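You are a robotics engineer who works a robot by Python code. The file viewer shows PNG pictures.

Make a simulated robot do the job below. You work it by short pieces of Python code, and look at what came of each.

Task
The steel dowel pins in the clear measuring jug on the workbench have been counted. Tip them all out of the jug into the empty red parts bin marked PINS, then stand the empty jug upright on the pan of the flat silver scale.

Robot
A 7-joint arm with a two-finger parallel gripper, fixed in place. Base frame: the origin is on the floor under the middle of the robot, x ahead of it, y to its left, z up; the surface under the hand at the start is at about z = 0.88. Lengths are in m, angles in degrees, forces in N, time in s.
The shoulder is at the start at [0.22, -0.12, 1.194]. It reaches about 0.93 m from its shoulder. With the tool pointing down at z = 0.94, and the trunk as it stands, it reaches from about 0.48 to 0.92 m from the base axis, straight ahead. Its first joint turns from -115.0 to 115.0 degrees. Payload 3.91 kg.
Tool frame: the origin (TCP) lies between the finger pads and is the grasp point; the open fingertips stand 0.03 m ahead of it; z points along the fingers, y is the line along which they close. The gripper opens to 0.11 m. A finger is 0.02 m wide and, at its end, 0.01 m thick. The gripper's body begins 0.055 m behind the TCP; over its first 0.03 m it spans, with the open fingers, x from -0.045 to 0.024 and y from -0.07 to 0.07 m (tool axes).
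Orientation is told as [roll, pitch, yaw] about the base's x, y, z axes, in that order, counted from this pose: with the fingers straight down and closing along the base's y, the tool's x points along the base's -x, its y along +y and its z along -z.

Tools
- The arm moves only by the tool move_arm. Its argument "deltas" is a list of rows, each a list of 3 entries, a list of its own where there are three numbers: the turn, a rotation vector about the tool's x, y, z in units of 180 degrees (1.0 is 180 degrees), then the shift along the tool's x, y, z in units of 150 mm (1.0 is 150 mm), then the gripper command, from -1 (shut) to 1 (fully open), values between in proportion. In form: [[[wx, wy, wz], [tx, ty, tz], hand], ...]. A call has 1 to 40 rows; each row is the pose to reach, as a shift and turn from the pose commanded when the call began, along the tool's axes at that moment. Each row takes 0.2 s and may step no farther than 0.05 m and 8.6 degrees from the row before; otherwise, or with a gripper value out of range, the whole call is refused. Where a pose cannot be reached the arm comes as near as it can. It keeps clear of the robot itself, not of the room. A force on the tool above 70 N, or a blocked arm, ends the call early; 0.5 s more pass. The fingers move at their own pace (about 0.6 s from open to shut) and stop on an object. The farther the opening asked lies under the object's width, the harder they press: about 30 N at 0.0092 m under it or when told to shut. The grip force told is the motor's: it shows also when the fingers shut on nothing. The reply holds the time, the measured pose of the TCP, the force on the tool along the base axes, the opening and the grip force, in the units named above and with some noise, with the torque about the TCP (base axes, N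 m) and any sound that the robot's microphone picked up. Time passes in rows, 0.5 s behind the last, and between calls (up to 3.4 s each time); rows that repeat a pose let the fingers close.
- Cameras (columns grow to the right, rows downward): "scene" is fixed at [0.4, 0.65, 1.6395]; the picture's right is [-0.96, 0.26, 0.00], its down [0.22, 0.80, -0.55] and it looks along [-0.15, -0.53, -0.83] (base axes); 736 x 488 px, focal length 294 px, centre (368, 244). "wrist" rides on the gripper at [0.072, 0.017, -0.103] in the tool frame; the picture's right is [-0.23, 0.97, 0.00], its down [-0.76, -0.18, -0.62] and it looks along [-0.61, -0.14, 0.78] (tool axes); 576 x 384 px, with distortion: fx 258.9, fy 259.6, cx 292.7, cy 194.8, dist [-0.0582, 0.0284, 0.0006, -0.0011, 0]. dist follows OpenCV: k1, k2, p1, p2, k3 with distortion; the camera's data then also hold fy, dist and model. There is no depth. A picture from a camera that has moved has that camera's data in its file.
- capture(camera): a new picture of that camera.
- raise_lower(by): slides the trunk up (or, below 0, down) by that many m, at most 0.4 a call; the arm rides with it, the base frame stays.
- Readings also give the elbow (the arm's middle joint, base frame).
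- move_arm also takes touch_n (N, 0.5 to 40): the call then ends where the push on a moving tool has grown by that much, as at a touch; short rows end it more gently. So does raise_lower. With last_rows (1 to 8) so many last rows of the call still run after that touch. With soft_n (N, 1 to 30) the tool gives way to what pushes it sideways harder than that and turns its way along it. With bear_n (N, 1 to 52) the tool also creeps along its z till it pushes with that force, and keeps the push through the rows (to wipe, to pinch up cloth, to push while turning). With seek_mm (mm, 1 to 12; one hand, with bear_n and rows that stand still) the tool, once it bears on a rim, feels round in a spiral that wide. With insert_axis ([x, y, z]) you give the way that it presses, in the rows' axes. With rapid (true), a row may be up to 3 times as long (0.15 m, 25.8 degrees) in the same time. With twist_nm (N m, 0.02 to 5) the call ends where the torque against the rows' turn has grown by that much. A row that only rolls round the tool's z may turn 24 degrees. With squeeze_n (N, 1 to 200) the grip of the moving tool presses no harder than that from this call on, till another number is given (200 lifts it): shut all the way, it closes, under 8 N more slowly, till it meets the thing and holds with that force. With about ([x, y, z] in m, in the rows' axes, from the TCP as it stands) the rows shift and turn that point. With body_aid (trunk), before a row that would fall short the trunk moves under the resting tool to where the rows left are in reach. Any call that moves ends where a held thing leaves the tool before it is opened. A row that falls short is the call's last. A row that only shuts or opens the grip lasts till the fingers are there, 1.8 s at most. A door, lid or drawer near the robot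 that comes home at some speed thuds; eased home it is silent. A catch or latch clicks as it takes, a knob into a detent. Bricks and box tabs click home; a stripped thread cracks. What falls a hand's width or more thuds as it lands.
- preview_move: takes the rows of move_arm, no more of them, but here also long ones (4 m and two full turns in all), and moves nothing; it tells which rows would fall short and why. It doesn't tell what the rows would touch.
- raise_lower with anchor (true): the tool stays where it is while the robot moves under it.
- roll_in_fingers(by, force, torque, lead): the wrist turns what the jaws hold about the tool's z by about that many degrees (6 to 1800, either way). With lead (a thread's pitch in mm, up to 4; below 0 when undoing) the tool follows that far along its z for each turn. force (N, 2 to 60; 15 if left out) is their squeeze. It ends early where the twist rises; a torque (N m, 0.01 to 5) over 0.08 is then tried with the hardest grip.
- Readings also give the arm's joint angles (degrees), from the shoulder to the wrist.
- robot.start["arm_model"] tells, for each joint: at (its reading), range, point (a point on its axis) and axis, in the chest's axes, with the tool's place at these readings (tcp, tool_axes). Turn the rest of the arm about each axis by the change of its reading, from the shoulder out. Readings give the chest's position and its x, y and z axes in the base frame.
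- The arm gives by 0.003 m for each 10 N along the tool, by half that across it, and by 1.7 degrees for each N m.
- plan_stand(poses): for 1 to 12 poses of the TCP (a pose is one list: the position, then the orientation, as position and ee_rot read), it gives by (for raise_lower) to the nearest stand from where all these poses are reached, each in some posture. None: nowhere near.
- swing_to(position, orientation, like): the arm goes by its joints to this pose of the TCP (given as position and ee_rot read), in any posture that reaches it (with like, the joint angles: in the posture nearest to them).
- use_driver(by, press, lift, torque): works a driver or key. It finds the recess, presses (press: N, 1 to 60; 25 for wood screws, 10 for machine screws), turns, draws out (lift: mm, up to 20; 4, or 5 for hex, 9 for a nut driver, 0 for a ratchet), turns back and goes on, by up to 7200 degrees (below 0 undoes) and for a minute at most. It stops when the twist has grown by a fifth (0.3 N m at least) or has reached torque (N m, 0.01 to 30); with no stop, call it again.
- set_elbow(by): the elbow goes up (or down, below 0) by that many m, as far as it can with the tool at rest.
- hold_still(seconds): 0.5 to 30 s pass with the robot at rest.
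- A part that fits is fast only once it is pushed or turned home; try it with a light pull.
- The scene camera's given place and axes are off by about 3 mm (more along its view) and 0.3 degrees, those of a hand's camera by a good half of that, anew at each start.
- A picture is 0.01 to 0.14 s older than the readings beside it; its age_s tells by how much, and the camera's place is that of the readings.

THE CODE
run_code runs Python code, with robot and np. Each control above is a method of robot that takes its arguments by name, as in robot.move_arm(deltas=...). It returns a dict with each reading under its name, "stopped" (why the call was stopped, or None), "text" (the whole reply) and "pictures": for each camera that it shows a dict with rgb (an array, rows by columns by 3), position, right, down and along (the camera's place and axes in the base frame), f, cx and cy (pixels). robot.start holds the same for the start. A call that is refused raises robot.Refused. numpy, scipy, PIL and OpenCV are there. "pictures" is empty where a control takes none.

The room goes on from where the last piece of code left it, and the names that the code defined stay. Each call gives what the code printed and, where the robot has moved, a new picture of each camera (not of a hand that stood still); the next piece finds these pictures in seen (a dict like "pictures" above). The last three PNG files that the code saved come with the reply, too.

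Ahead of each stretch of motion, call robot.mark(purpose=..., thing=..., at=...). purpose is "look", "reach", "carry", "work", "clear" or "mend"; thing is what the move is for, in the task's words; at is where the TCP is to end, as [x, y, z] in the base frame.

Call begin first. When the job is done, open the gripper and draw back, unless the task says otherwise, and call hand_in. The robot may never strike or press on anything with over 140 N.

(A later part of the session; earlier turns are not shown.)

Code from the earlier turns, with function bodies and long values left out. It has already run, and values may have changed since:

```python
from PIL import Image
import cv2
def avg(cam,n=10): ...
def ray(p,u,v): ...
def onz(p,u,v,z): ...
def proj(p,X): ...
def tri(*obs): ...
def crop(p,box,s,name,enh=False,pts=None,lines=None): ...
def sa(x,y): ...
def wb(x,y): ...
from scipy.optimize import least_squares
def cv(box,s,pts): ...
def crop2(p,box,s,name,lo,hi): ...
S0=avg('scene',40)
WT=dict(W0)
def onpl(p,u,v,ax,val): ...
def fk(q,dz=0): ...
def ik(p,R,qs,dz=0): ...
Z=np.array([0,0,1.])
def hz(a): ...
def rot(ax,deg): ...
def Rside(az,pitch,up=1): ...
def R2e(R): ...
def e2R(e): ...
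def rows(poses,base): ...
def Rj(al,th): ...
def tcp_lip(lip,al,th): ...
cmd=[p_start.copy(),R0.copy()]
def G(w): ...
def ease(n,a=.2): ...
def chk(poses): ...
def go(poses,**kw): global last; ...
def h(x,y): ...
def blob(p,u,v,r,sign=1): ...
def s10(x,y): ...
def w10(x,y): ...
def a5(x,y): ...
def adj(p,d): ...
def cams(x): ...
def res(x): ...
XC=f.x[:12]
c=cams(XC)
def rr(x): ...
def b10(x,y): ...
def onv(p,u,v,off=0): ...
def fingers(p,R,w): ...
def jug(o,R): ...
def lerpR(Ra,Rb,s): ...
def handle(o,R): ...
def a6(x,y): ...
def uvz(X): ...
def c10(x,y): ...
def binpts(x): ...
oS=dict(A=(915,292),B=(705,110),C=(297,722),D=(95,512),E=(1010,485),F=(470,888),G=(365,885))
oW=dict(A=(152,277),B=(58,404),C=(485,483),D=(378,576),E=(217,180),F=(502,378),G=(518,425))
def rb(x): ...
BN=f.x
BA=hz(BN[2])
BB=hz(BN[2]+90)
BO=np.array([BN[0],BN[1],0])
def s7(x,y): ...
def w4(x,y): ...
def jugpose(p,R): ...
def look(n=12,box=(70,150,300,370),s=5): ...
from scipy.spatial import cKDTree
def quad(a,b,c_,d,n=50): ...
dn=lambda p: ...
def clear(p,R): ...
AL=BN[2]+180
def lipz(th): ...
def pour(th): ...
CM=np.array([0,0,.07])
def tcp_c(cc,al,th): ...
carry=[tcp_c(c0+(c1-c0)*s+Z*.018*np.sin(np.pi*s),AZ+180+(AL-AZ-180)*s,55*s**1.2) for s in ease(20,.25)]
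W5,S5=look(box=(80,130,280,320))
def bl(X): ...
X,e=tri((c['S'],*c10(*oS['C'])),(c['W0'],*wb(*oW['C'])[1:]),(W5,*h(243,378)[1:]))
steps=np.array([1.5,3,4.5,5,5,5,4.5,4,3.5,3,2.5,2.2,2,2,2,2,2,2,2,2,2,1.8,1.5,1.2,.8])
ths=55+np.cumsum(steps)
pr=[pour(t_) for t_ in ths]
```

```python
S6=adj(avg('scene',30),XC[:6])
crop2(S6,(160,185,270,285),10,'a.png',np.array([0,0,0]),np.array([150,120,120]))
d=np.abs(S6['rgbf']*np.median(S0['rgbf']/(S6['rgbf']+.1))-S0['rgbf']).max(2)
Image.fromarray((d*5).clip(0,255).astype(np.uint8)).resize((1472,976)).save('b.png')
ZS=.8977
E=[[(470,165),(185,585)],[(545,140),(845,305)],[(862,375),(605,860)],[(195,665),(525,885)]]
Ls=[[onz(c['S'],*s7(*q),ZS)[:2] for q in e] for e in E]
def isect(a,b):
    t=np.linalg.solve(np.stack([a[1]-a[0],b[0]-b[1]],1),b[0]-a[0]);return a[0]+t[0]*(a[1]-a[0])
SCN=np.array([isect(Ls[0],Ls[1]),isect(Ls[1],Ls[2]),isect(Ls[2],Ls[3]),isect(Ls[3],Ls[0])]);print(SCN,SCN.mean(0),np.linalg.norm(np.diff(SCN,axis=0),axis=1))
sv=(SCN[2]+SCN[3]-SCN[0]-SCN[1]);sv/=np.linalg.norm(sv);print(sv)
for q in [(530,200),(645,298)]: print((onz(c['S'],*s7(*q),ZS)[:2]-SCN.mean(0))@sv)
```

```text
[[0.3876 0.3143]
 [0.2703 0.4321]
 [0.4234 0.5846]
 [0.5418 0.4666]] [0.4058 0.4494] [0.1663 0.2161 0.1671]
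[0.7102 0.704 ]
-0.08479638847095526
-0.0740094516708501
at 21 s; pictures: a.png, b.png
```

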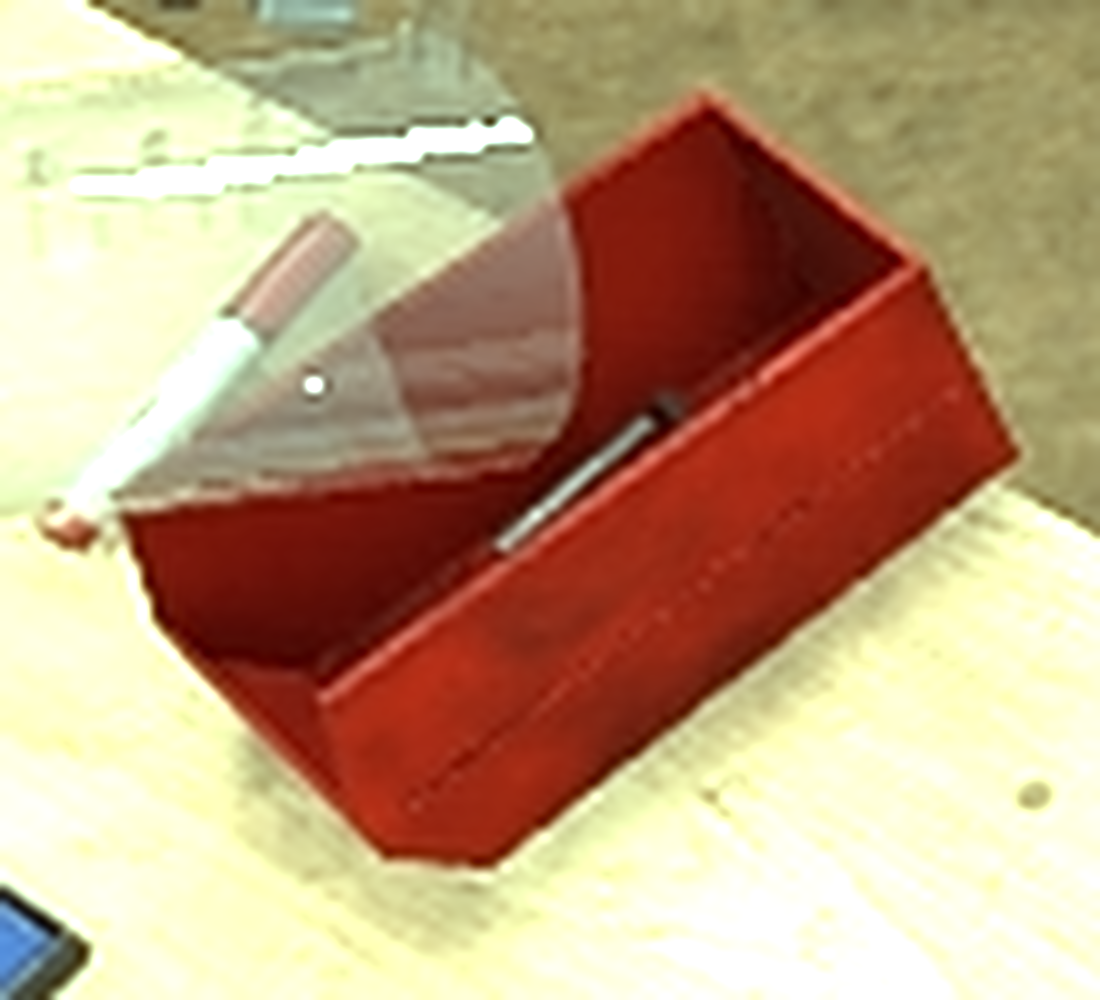

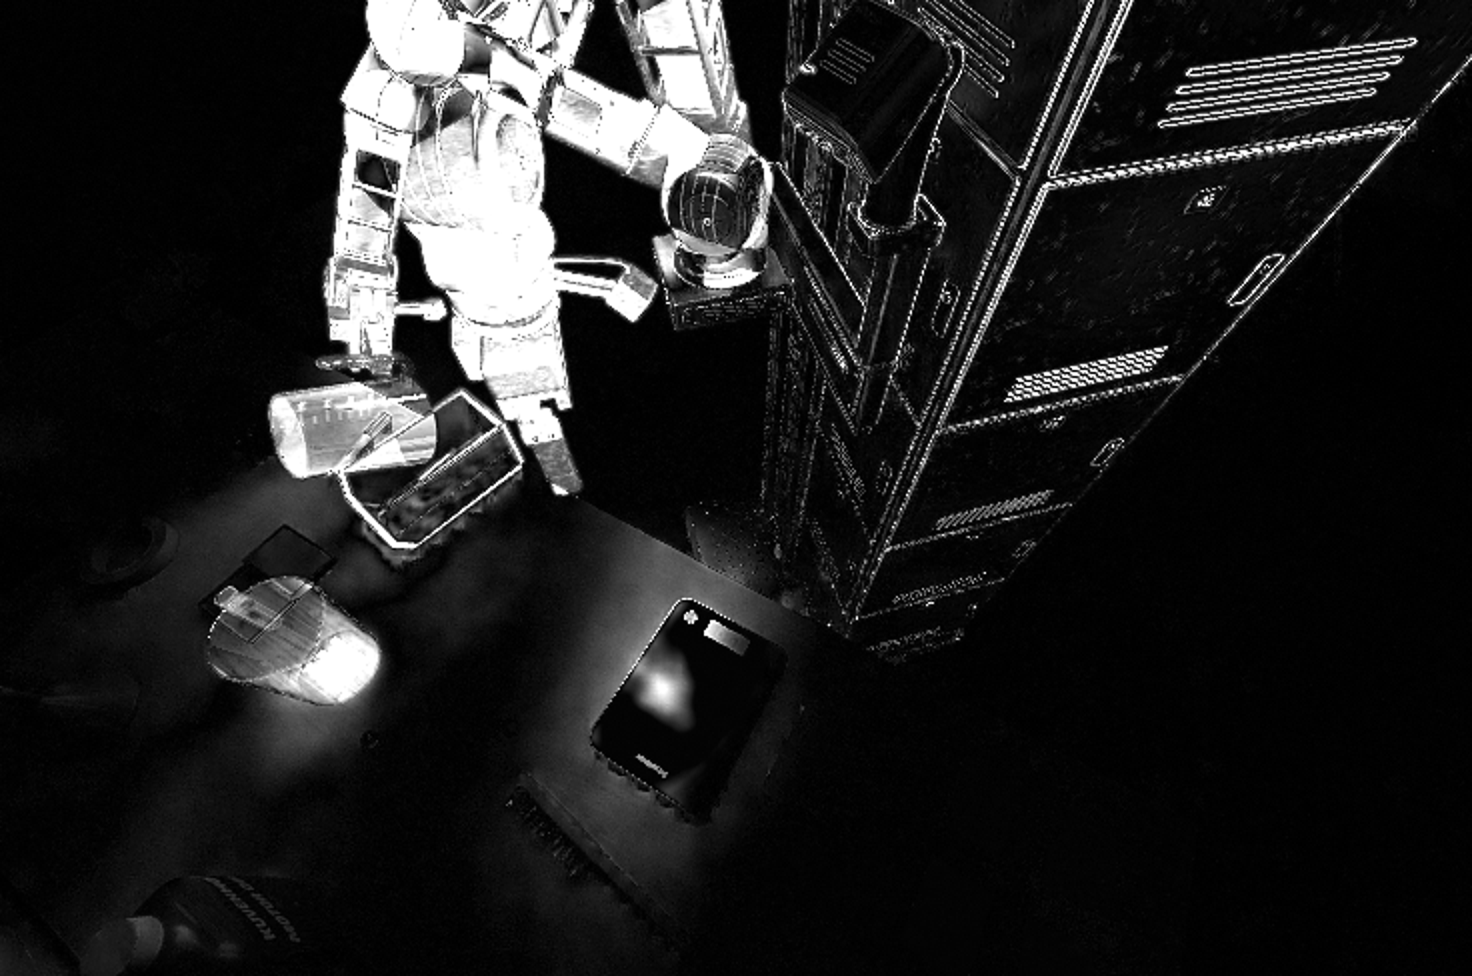

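```python
oS2=dict(A=(926,264),B=(705,88),C=(320,697),E=(1022,457),F=(492,866),G=(388,858))
f=least_squares(lambda x:np.concatenate([proj(c['S'],binpts(np.r_[x,BN[3:]])[k])[0]-c10(*q) for k,q in oS2.items()]),BN[:3]);print('bin moved',f.x-BN[:3])
BN2=np.r_[f.x,BN[3:]];BN2[5]=.977;BP=binpts(BN2);BO2=np.r_[f.x[:2],0];BA2=hz(f.x[2]);BB2=hz(f.x[2]+90)
BINC=np.concatenate([quad(BP[a],BP[b],dn(BP[b]),dn(BP[a])) for a,b in('AB','AC','BD','CG','DH','GH')]);KD=cKDTree(BINC)
mask=np.full((384,576),255,np.uint8)
cv2.fillPoly(mask,[np.array([(10,384),(65,327),(105,265),(235,240),(262,143),(318,135),(342,225),(485,203),(576,310),(576,384)])],0)
FL=np.array([BO2+BA2*l+BB2*b+Z*.886 for l in np.linspace(.008,.19,14) for b in np.linspace(-.044,.044,7)])
def vis(p,R):
    w=dict(WT);w['position']=p+R@WT['position']
    for k in('right','down','along'): w[k]=R@WT[k]
    uv=proj(w,FL).round().astype(int);ok=(uv[:,0]>=0)&(uv[:,0]<576)&(uv[:,1]>=0)&(uv[:,1]<384)
    ok[ok]=mask[uv[ok,1],uv[ok,0]]>0
    X=FL+(w['position']-FL)*((.977-.886)/(w['position'][2]-.886))-BO2
    return (ok&(np.abs(X@BB2)<.05)&(X@BA2>0)).mean()
from scipy.interpolate import CubicSpline,PchipInterpolator
o,RJ=jugpose(*cmd);c2=o+RJ@CM;print(c2,bl(c2))
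PL=np.r_[SCN.mean(0)+sv*.012,ZS];AP=170
def bez(P,s):
    P=[np.array(p,float) for p in P]
    while len(P)>1: P=[a+(b-a)*s for a,b in zip(P[:-1],P[1:])]
    return P[0]
for l in(.06,.08,.1,.12):
    for b in (0,.02,.04):
        print(l,b,[(th,al,round(float(vis(*tcp_c(BO+BA*l+BB*b+Z*1.09,al,th)[:2])),2)) for th in(35,45,55,65) for al in (213,203)])
```

```text
bin moved [-0.0042 -0.0096  1.2315]
[0.7451 0.0636 1.0714] [0.1501 0.     1.0714]
0.06 0 [(35, 213, 0.0), (35, 203, 0.0), (45, 213, 0.07), (45, 203, 0.06), (55, 213, 0.24), (55, 203, 0.27), (65, 213, 0.35), (65, 203, 0.41)]
0.06 0.02 [(35, 213, 0.0), (35, 203, 0.0), (45, 213, 0.03), (45, 203, 0.02), (55, 213, 0.21), (55, 203, 0.17), (65, 213, 0.29), (65, 203, 0.27)]
0.06 0.04 [(35, 213, 0.0), (35, 203, 0.0), (45, 213, 0.02), (45, 203, 0.01), (55, 213, 0.16), (55, 203, 0.11), (65, 213, 0.19), (65, 203, 0.19)]
0.08 0 [(35, 213, 0.02), (35, 203, 0.0), (45, 213, 0.17), (45, 203, 0.14), (55, 213, 0.32), (55, 203, 0.36), (65, 213, 0.35), (65, 203, 0.41)]
0.08 0.02 [(35, 213, 0.0), (35, 203, 0.0), (45, 213, 0.12), (45, 203, 0.08), (55, 213, 0.27), (55, 203, 0.23), (65, 213, 0.29), (65, 203, 0.28)]
0.08 0.04 [(35, 213, 0.0), (35, 203, 0.0), (45, 213, 0.08), (45, 203, 0.05), (55, 213, 0.19), (55, 203, 0.15), (65, 213, 0.2), (65, 203, 0.18)]
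0.1 0 [(35, 213, 0.09), (35, 203, 0.04), (45, 213, 0.26), (45, 203, 0.23), (55, 213, 0.35), (55, 203, 0.37), (65, 213, 0.34), (65, 203, 0.39)]
0.1 0.02 [(35, 213, 0.03), (35, 203, 0.02), (45, 213, 0.22), (45, 203, 0.17), (55, 213, 0.28), (55, 203, 0.23), (65, 213, 0.28), (65, 203, 0.28)]
0.1 0.04 [(35, 213, 0.02), (35, 203, 0.01), (45, 213, 0.17), (45, 203, 0.12), (55, 213, 0.19), (55, 203, 0.16), (65, 213, 0.19), (65, 203, 0.19)]
0.12 0 [(35, 213, 0.17), (35, 203, 0.11), (45, 213, 0.33), (45, 203, 0.31), (55, 213, 0.34), (55, 203, 0.38), (65, 213, 0.36), (65, 203, 0.39)]
0.12 0.02 [(35, 213, 0.13), (35, 203, 0.08), (45, 213, 0.28), (45, 203, 0.21), (55, 213, 0.28), (55, 203, 0.23), (65, 213, 0.29), (65, 203, 0.28)]
0.12 0.04 [(35, 213, 0.08), (35, 203, 0.04), (45, 213, 0.2), (45, 203, 0.14), (55, 213, 0.2), (55, 203, 0.16), (65, 213, 0.19), (65, 203, 0.18)]
at 21 s; pictures: none, as the robot has not moved
```

```python
out=[]
for l in(.08,.1,.12,.14,.16):
  for b in (-.02,0,.02):
    for z in(1.09,1.12):
      for th in(30,40,50,60,70,80):
        for al in(213,200,190,180,170):
            p,R,_=tcp_c(BO+BA*l+BB*b+Z*z,al,th);out.append((round(float(vis(p,R)),2),l,b,z,th,al))
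for b in(-.02,0,.02): print(sorted([o for o in out if o[2]==b])[::-1][:8])
for q in[(500,548),(650,422),(668,405)]: print(bl(onz(c['S'],*c10(*q),.887)))
```

```text
[(0.65, 0.08, -0.02, 1.09, 70, 170), (0.65, 0.08, -0.02, 1.09, 60, 170), (0.63, 0.08, -0.02, 1.12, 70, 170), (0.61, 0.08, -0.02, 1.12, 60, 170), (0.61, 0.08, -0.02, 1.09, 70, 180), (0.61, 0.08, -0.02, 1.09, 60, 180), (0.59, 0.08, -0.02, 1.12, 70, 180), (0.59, 0.08, -0.02, 1.12, 60, 180)]
[(0.57, 0.08, 0, 1.09, 70, 170), (0.56, 0.08, 0, 1.12, 70, 170), (0.55, 0.08, 0, 1.09, 80, 170), (0.52, 0.08, 0, 1.09, 70, 180), (0.51, 0.08, 0, 1.12, 70, 180), (0.51, 0.08, 0, 1.09, 80, 180), (0.5, 0.08, 0, 1.12, 80, 170), (0.5, 0.08, 0, 1.09, 60, 170)]
[(0.51, 0.08, 0.02, 1.09, 80, 170), (0.5, 0.08, 0.02, 1.12, 80, 170), (0.46, 0.08, 0.02, 1.09, 80, 180), (0.45, 0.08, 0.02, 1.12, 80, 180), (0.45, 0.08, 0.02, 1.12, 70, 170), (0.45, 0.08, 0.02, 1.09, 70, 170), (0.44, 0.1, 0.02, 1.09, 80, 170), (0.42, 0.1, 0.02, 1.12, 80, 170)]
[ 0.1212 -0.0398  0.887 ]
[ 0.0623 -0.0469  0.887 ]
[ 0.0546 -0.0485  0.887 ]
at 21 s; pictures: none, as the robot has not moved
```

```python
c3=BO+BA*.105+BB*.003+Z*1.095
ret=[tcp_c(bez([c2,(c2+c3)/2+Z*.008,c3],s),AL+(192-AL)*s**1.5,122-60*s) for s in ease(11,.25)]
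c4=PL+Z*(.07+.008)
to=[tcp_c(bez([c3,c3+(c4-c3)*[.35,.35,0]+Z*.01,c4+Z*.07,c4],s),192+(AP-192)*min(1,s/.85),62-62.5*np.sin(np.pi/2*min(1,s/.85))) for s in ease(24,.3)]
q=np.array(last['joint angles'])
for p,R,g in (ret+to)[::2]:
    q,e=ik(p,R,q);print(p,clear(p,R),q.round(0),round(e,1))
print(chk(ret+to));t=robot.preview_move(deltas=rows(ret+to,cmd))['text'];print(t)
if t.startswith('every') and min(clear(p,R)[0] for p,R,g in ret)>.018 and chk(ret)[1]<8.5:
    robot.mark(purpose='carry',thing='empty jug to the flat silver scale',at=to[-1][0].tolist())
    go(ret)
    W7,S7=look(n=20,box=(80,130,280,320))
    crop(W7,(0,100,280,384),4,'c.png')
```

```text
[0.6859 0.0112 1.137 ] [0.0213 0.0958 0.0761] [ 26.  59.  27.  97.  61.  92. -83.] 0.0
[0.6885 0.016  1.1563] [0.0307 0.1087 0.0983] [ 26.  54.  26. 100.  64.  89. -73.] 0.0
[0.695  0.0244 1.1771] [0.0436 0.1301 0.1279] [ 25.  47.  24. 104.  69.  85. -58.] 0.0
[0.7053 0.0313 1.1901] [0.0604 0.1543 0.1403] [ 23.  42.  23. 106.  73.  79. -44.] 0.0
[0.7178 0.0339 1.1949] [0.0547 0.1446 0.1434] [ 22.  39.  21. 107.  76.  74. -29.] 0.0
[0.7229 0.0335 1.1947] [0.0521 0.1414 0.1437] [ 21.  38.  20. 108.  77.  72. -23.] 0.0
[0.721  0.0414 1.1946] [0.0556 0.1406 0.1433] [ 20.  37.  20. 108.  78.  71. -22.] 0.0
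[0.7142 0.0658 1.1929] [0.0416 0.138  0.1444] [ 18.  36.  21. 110.  80.  68. -17.] 0.0
[0.7001 0.1085 1.186 ] [0.0405 0.1334 0.1446] [ 13.  35.  22. 113.  83.  62.  -9.] 0.0
[0.675  0.1689 1.1694] [0.0772 0.1266 0.1376] [  7.  35.  25. 116.  90.  54.  -0.] 0.0
[0.643  0.2321 1.1456] [0.1431 0.1186 0.1568] [  1.  37.  28. 118. 100.  47.   4.] 0.0
[0.6075 0.2917 1.1181] [0.2197 0.1088 0.1641] [ -7.  40.  30. 119. 113.  42.   4.] 0.0
[0.5722 0.3443 1.0896] [0.2929 0.0958 0.1577] [-15.  44.  30. 119. 127.  41.  -0.] 0.0
[0.5408 0.3865 1.0623] [0.352  0.0788 0.1563] [-23.  48.  29. 118. 140.  43.  -5.] 0.0
[0.518  0.4137 1.0387] [0.3896 0.0576 0.1688] [-30.  52.  27. 117. 151.  46. -10.] 0.0
[0.5087 0.4269 1.0221] [0.4044 0.041  0.1739] [-33.  54.  27. 115. 153.  48. -11.] 0.0
[0.5064 0.4301 1.0118] [0.4075 0.0307 0.173 ] [-33.  56.  26. 114. 153.  48. -12.] 0.0
[0.5063 0.4303 1.0084] [0.4075 0.0273 0.1719] [-33.  56.  26. 114. 153.  49. -12.] 0.0
(np.float64(0.0376), np.float64(8.02))
every row is in reach
time_s: 23.2
position: [0.7212, 0.0334, 1.196]
ee_rot: [79.3, 27.7, -10.4]
force: [0.0, 0.5, -1.4]
torque: [-0.02, 0.02, 0.0]
opening: 0.009
gripper_force: 30.2
joint angles: [20.4, 37.2, 19.5, 108.1, 77.8, 72.6, -23.8]
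elbow: [0.468, -0.1968, 1.4762]
joints allow a turn about the tool's z of: [190.0, -150.0]
trunk travel left (down, up): [-0.769, 0.221]
chest position: [0.2206, 0.0004, 1.1934]
chest axes: [[1.0, 0.0, -0.0011], [0.0, 1.0, 0.0006], [0.0011, -0.0006, 1.0]]
aim [0.7229, 0.0335, 1.1947] [ 79.0939  27.7687 -10.6584]
jug [0.7648 0.0545 1.0636] up [-0.864  -0.1874  0.4674] lip [0.6079 0.0206 1.0681]
at 23 s; pictures: scene, wrist, a.png, b.png, c.png
```

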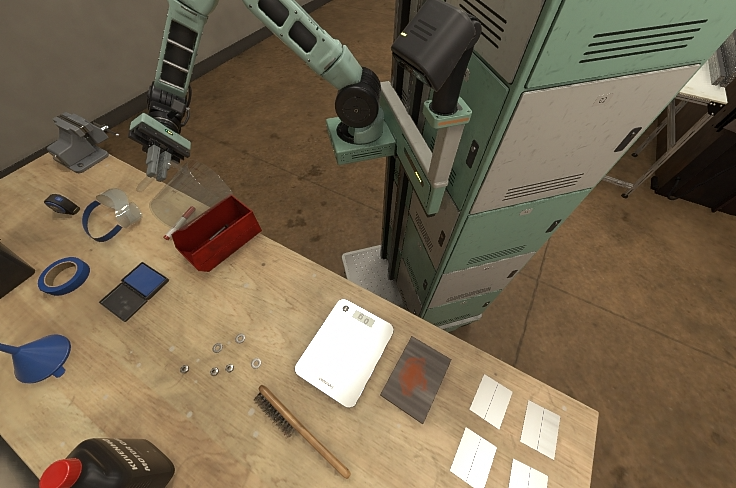

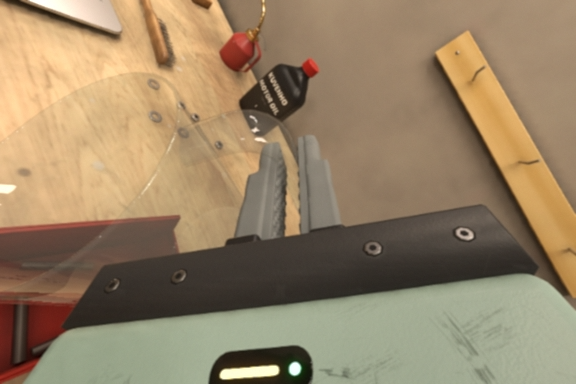

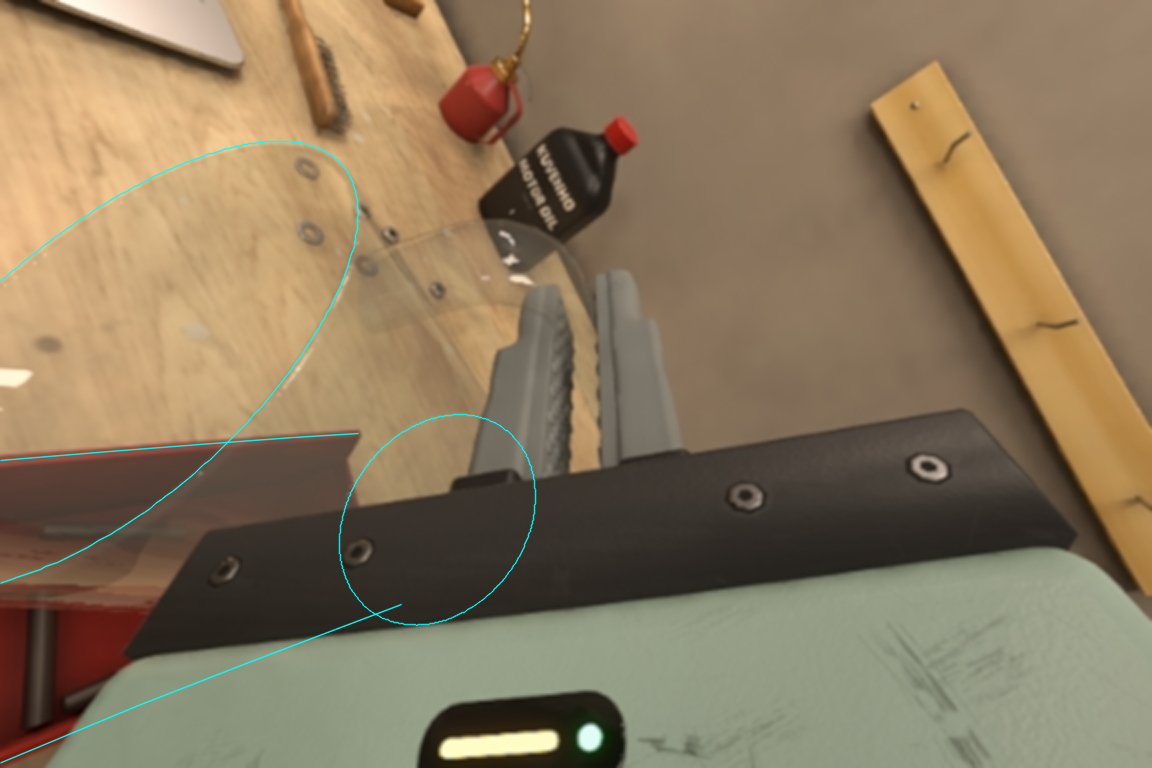

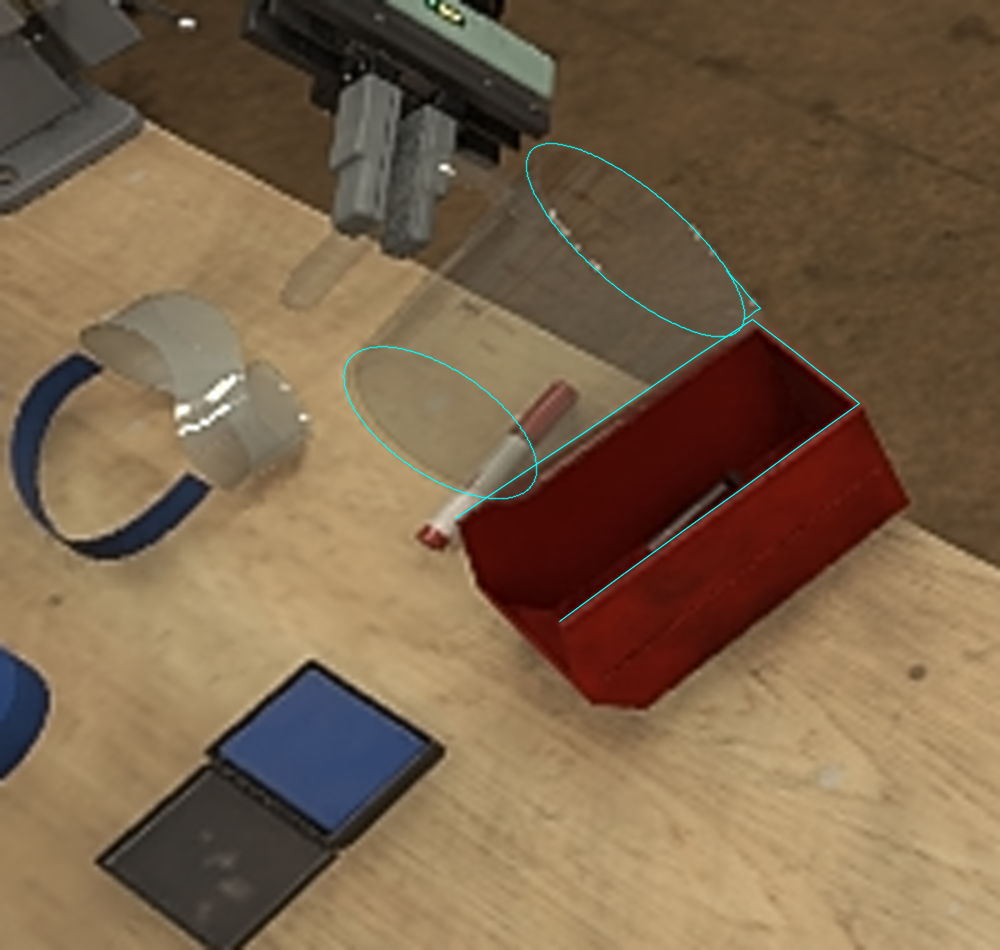

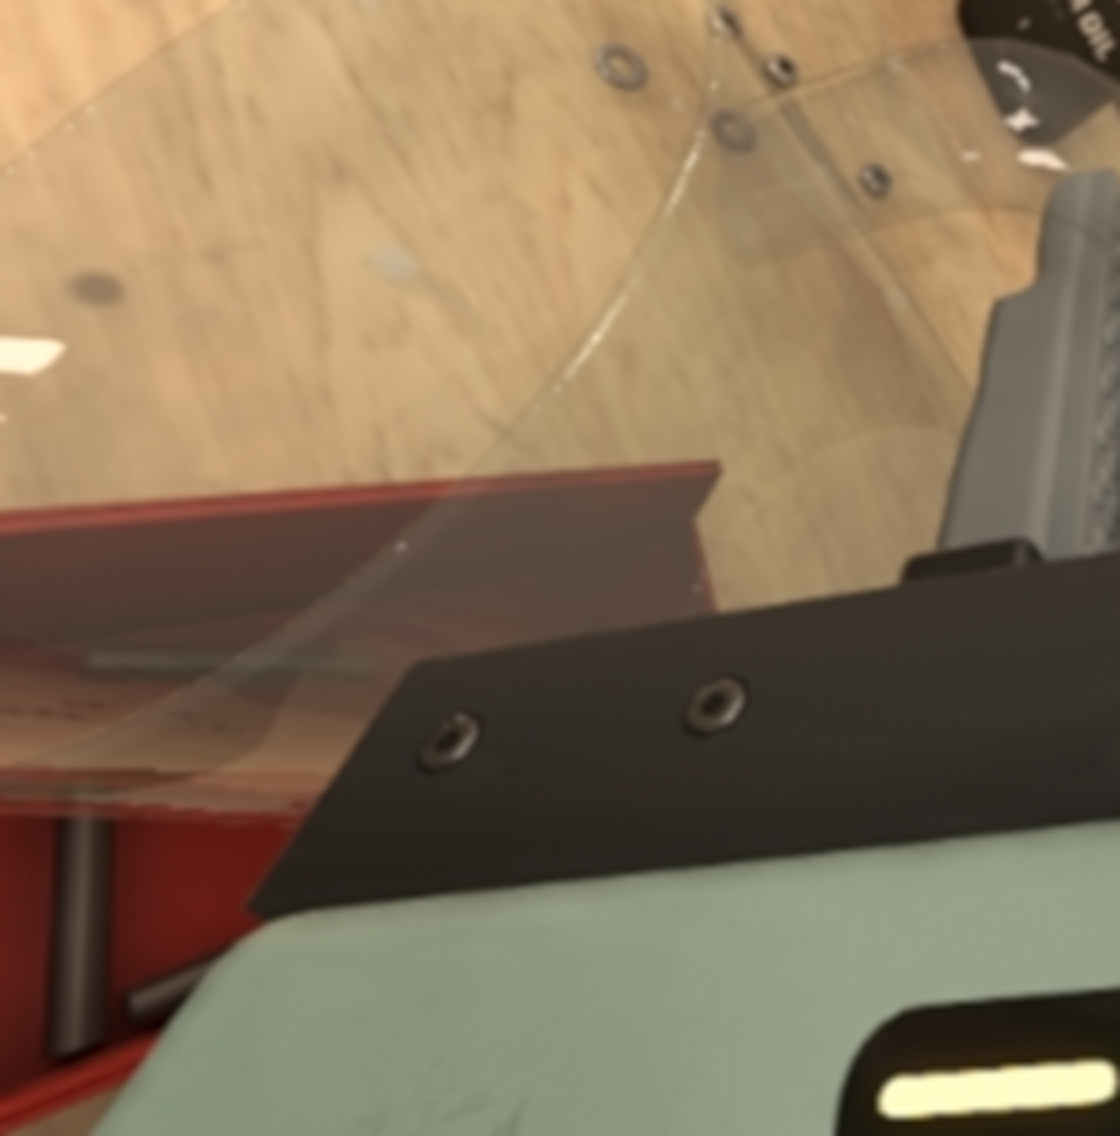

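```python
robot.mark(purpose='carry',thing='empty jug to the flat silver scale',at=(to[-1][0]-Z*.009).tolist())
go(to)
W8,S8=look(n=20,box=(250,270,420,430),s=6)
```

```text
time_s: 28.5
position: [0.5073, 0.4307, 1.0096]
ee_rot: [-5.9, 70.0, -105.8]
force: [-0.1, -0.1, -2.1]
torque: [-0.04, -0.13, -0.03]
opening: 0.009
gripper_force: 30.0
joint angles: [-32.9, 56.2, 27.1, 114.4, 154.0, 48.5, -13.4]
elbow: [0.4912, 0.0767, 1.3776]
joints allow a turn about the tool's z of: [210.0, -210.0]
trunk travel left (down, up): [-0.769, 0.221]
chest position: [0.221, 0.0, 1.1933]
chest axes: [[1.0, 0.0, -0.0009], [0.0, 1.0, -0.0001], [0.0009, 0.0001, 1.0]]
aim [0.5063, 0.4303, 1.0084] [  -6.3539   69.9531 -106.066 ]
jug [0.4151 0.4585 0.9067] up [ 0.0058 -0.0016  1.    ] lip [0.346  0.4708 1.0511]
at 29 s; pictures: scene, wrist, a.png, b.png
```

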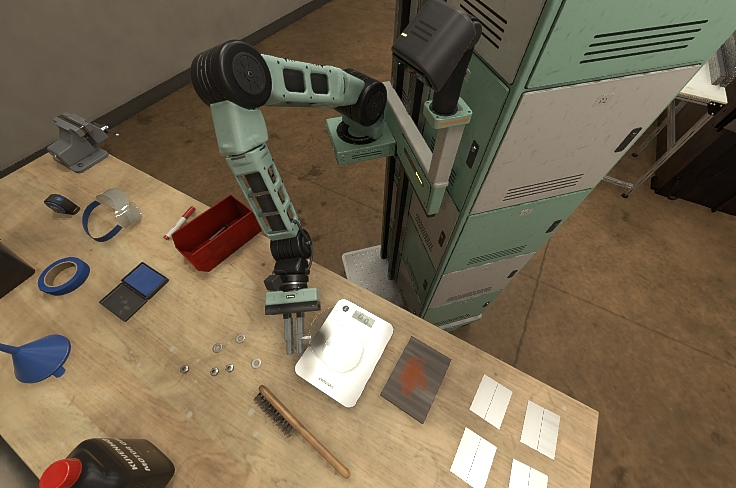

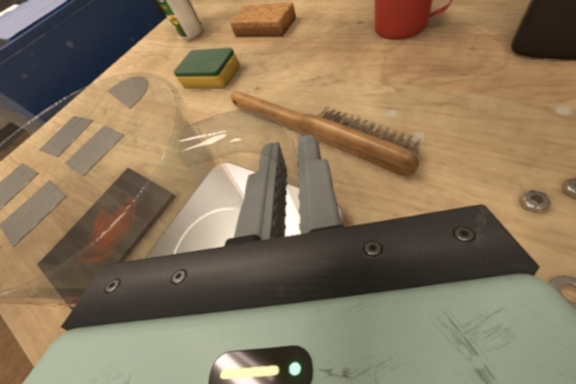

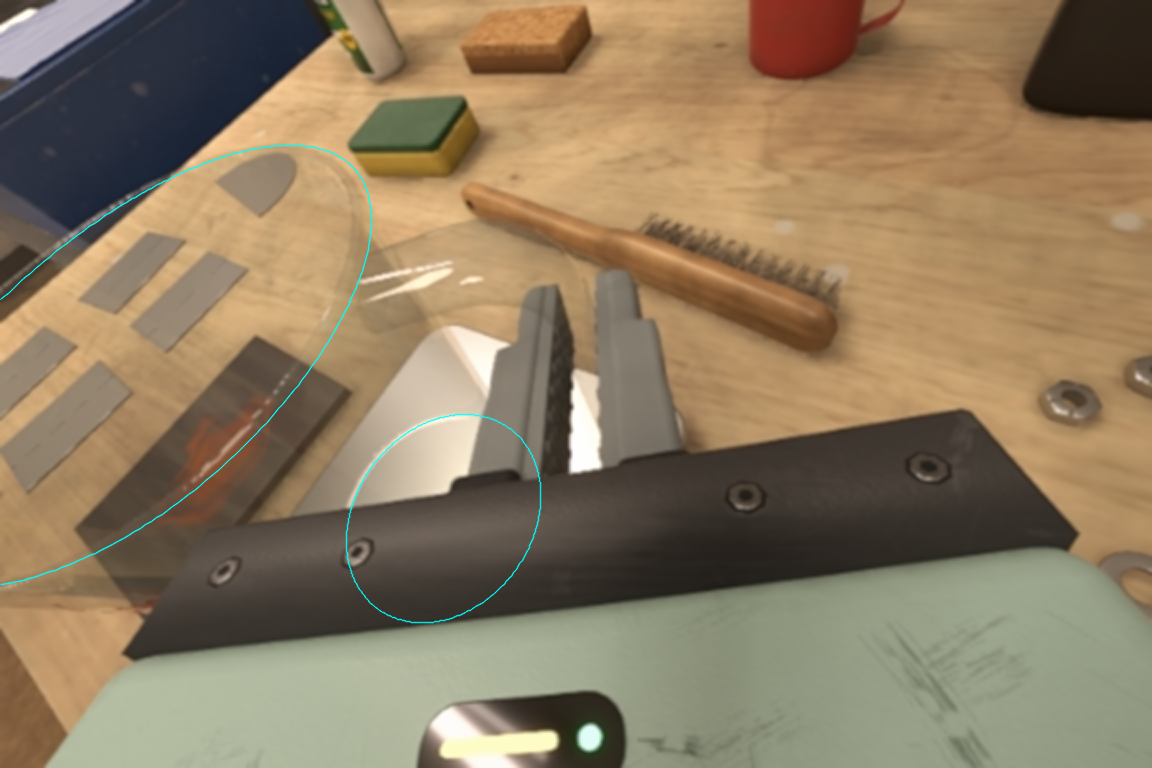

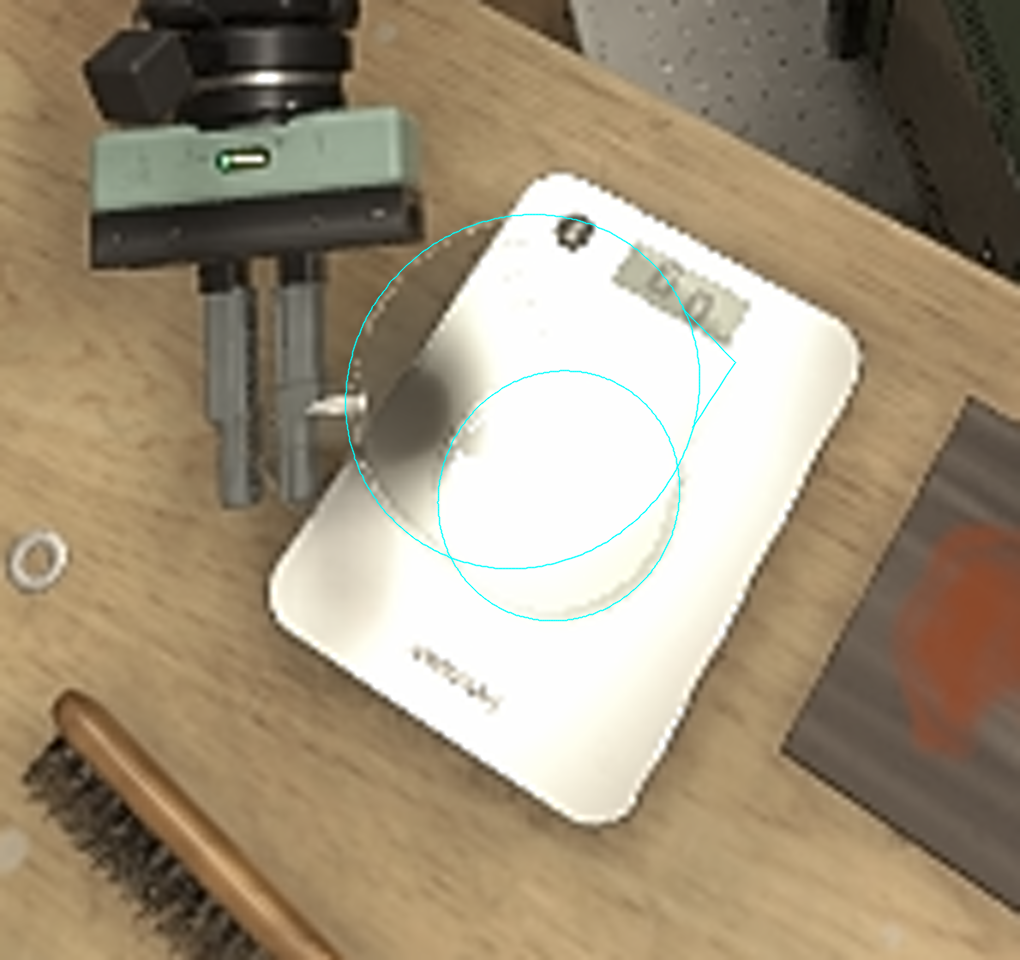

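```python
pa,Ra=cmd
dz=np.cumsum([.002,.002,.0015]+[.001]*9)
go([(pa-Z*d,Ra,-1) for d in dz],touch_n=1.8)
W9,S9=look(n=20,box=(250,270,420,430),s=6)
```

```text
time_s: 30.7
position: [0.5047, 0.4324, 1.0005]
ee_rot: [-6.5, 70.0, -106.3]
force: [0.7, -0.5, -0.2]
torque: [-0.03, -0.04, 0.01]
opening: 0.009
gripper_force: 30.3
joint angles: [-33.3, 57.5, 26.8, 113.9, 153.9, 49.2, -13.8]
elbow: [0.4948, 0.081, 1.3711]
joints allow a turn about the tool's z of: [220.0, -230.0]
trunk travel left (down, up): [-0.769, 0.221]
chest position: [0.221, -0.0001, 1.1933]
chest axes: [[1.0, 0.0, -0.0009], [0.0, 1.0, -0.0001], [0.0009, 0.0001, 1.0]]
stopped in row 9: the force on the tool changed by as much as was asked; the commanded pose now lies on the row's line, as far along as the tool got
aim [0.5063, 0.4303, 0.9939] [  -6.3539   69.9531 -106.066 ]
jug [0.4121 0.4602 0.8979] up [ 0.0092 -0.0026  1.    ] lip [0.3435 0.4723 1.0426]
at 31 s; pictures: scene, wrist, a.png, b.png
```

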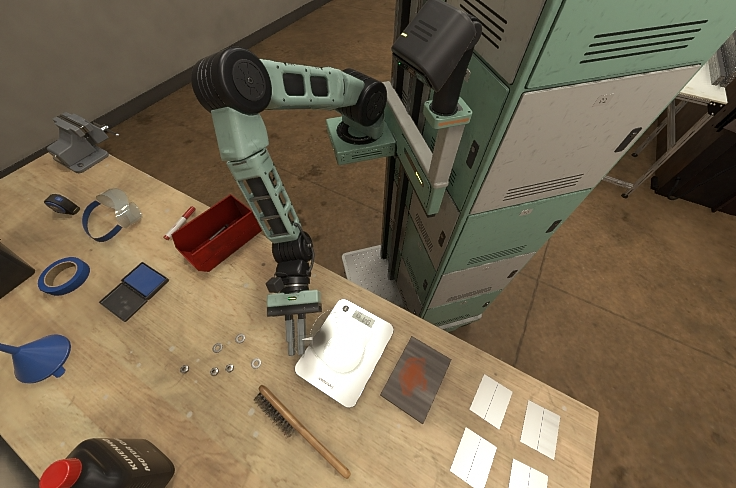

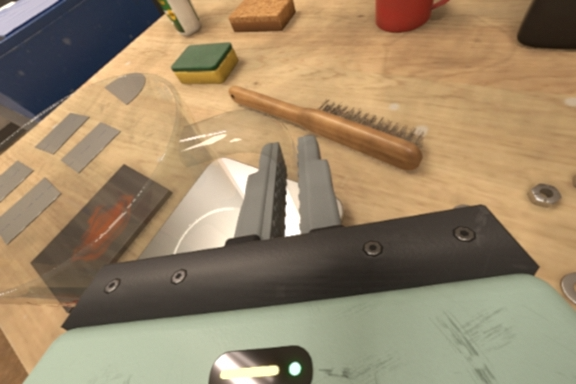

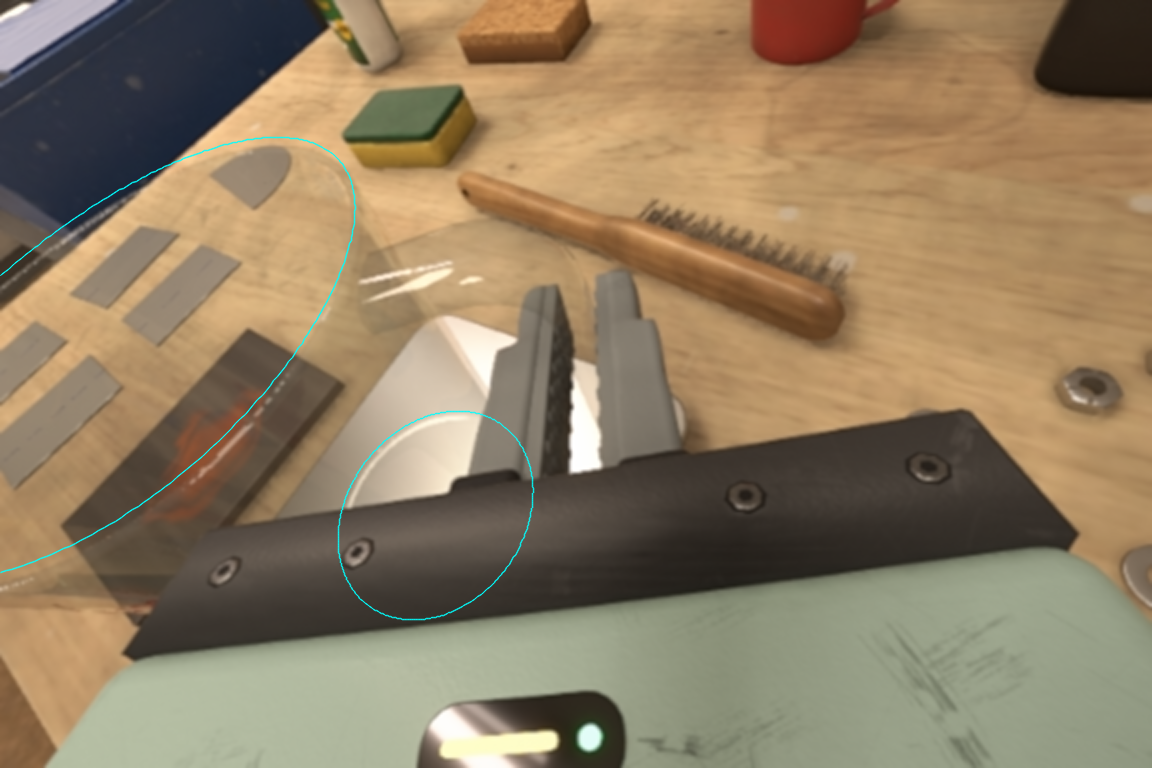

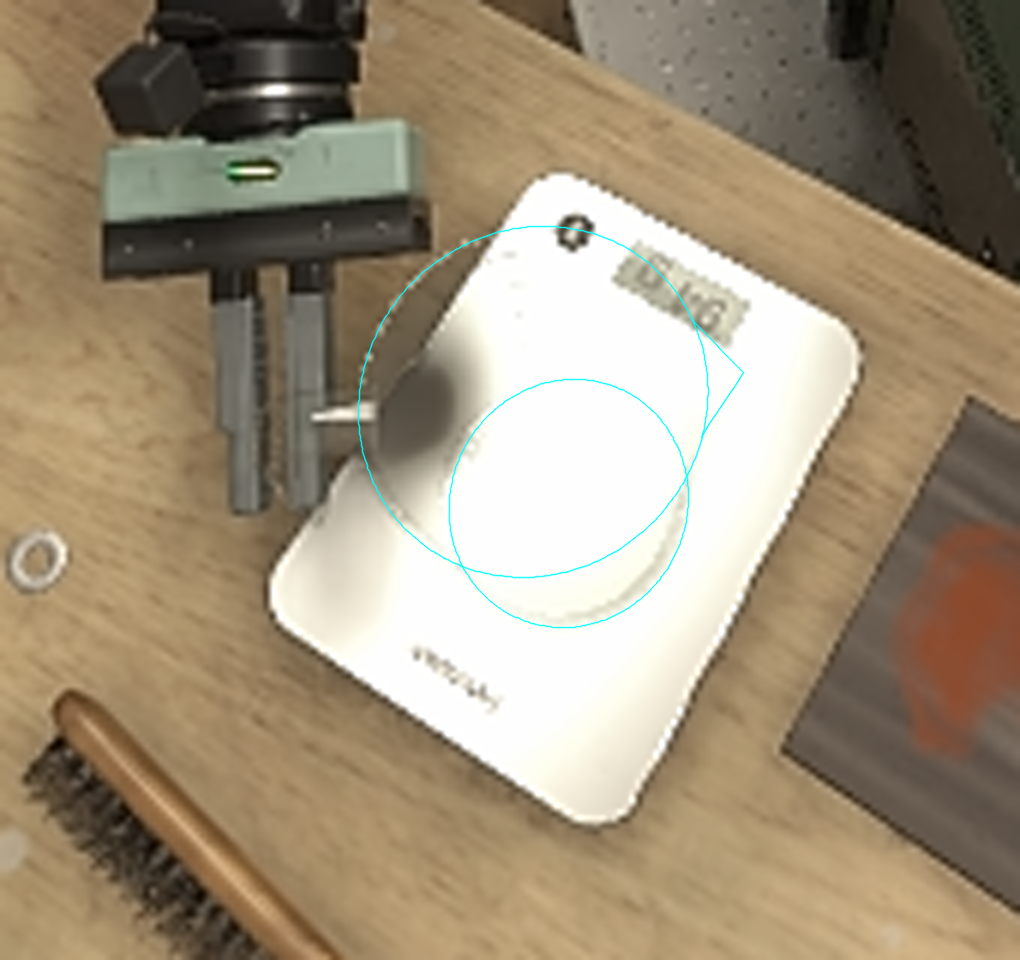

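```python
pa,Ra=cmd;zt=Ra[:,2]
end=pa-zt*.125+Z*.07
back=[(pa,Ra,G(.03))]
for s in ease(11,.3):
    p=bez([pa,pa-zt*.07,pa-zt*.11,end],s);back.append((p,Ra,G(.03) if (pa-p)@zt<.095 else 1))
t=robot.preview_move(deltas=rows(back,cmd))['text'];print(t,chk(back))
if t.startswith('every'):
    robot.mark(purpose='clear',thing='empty jug',at=end.tolist())
    r=go(back[:1])
    if r['opening']>.026:
        go(back[1:])
SE=avg('scene',24);WE=avg('wrist',16)
crop(SE,(270,280,420,420),7,'a.png');crop(WE,(0,0,576,384),2,'b.png')
d=np.abs(SE['rgbf']*np.median(S0['rgbf']/(SE['rgbf']+.1))-S0['rgbf']).max(2)
Image.fromarray((d*5).clip(0,255).astype(np.uint8)).resize((1472,976)).save('c.png')
```

```text
every row is in reach (np.float64(0.0221), 0)
time_s: 32.1
position: [0.5065, 0.4304, 0.9993]
ee_rot: [-6.6, 70.0, -106.4]
force: [-0.5, -0.9, -0.1]
mean force: [0.0, -0.08, 0.06]
torque: [0.0, 0.01, -0.01]
opening: 0.0301
gripper_force: 0.0
joint angles: [-33.2, 57.6, 26.8, 113.9, 153.8, 49.2, -13.7]
elbow: [0.4955, 0.0791, 1.3726]
joints allow a turn about the tool's z of: [220.0, -230.0]
trunk travel left (down, up): [-0.769, 0.221]
chest position: [0.221, -0.0001, 1.1933]
chest axes: [[1.0, 0.0, -0.0009], [0.0, 1.0, -0.0001], [0.0009, 0.0001, 1.0]]
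aim [0.5047, 0.4324, 1.0005] [  -6.5   70.  -106.3]
time_s: 34.7
position: [0.4855, 0.3149, 1.1122]
ee_rot: [-6.8, 69.9, -106.7]
force: [-0.1, -0.5, 0.3]
torque: [0.01, -0.01, 0.01]
opening: 0.1102
gripper_force: 0.0
joint angles: [-19.9, 34.1, 30.4, 136.8, 147.2, 50.2, -5.0]
elbow: [0.4396, -0.0215, 1.4912]
joints allow a turn about the tool's z of: [210.0, -200.0]
trunk travel left (down, up): [-0.769, 0.221]
chest position: [0.2209, -0.0004, 1.1934]
chest axes: [[1.0, 0.0, -0.0008], [0.0, 1.0, 0.0001], [0.0008, -0.0001, 1.0]]
aim [0.4855, 0.3164, 1.113] [  -6.5   70.  -106.3]
at 35 s; pictures: scene, wrist, a.png, b.png, c.png
```

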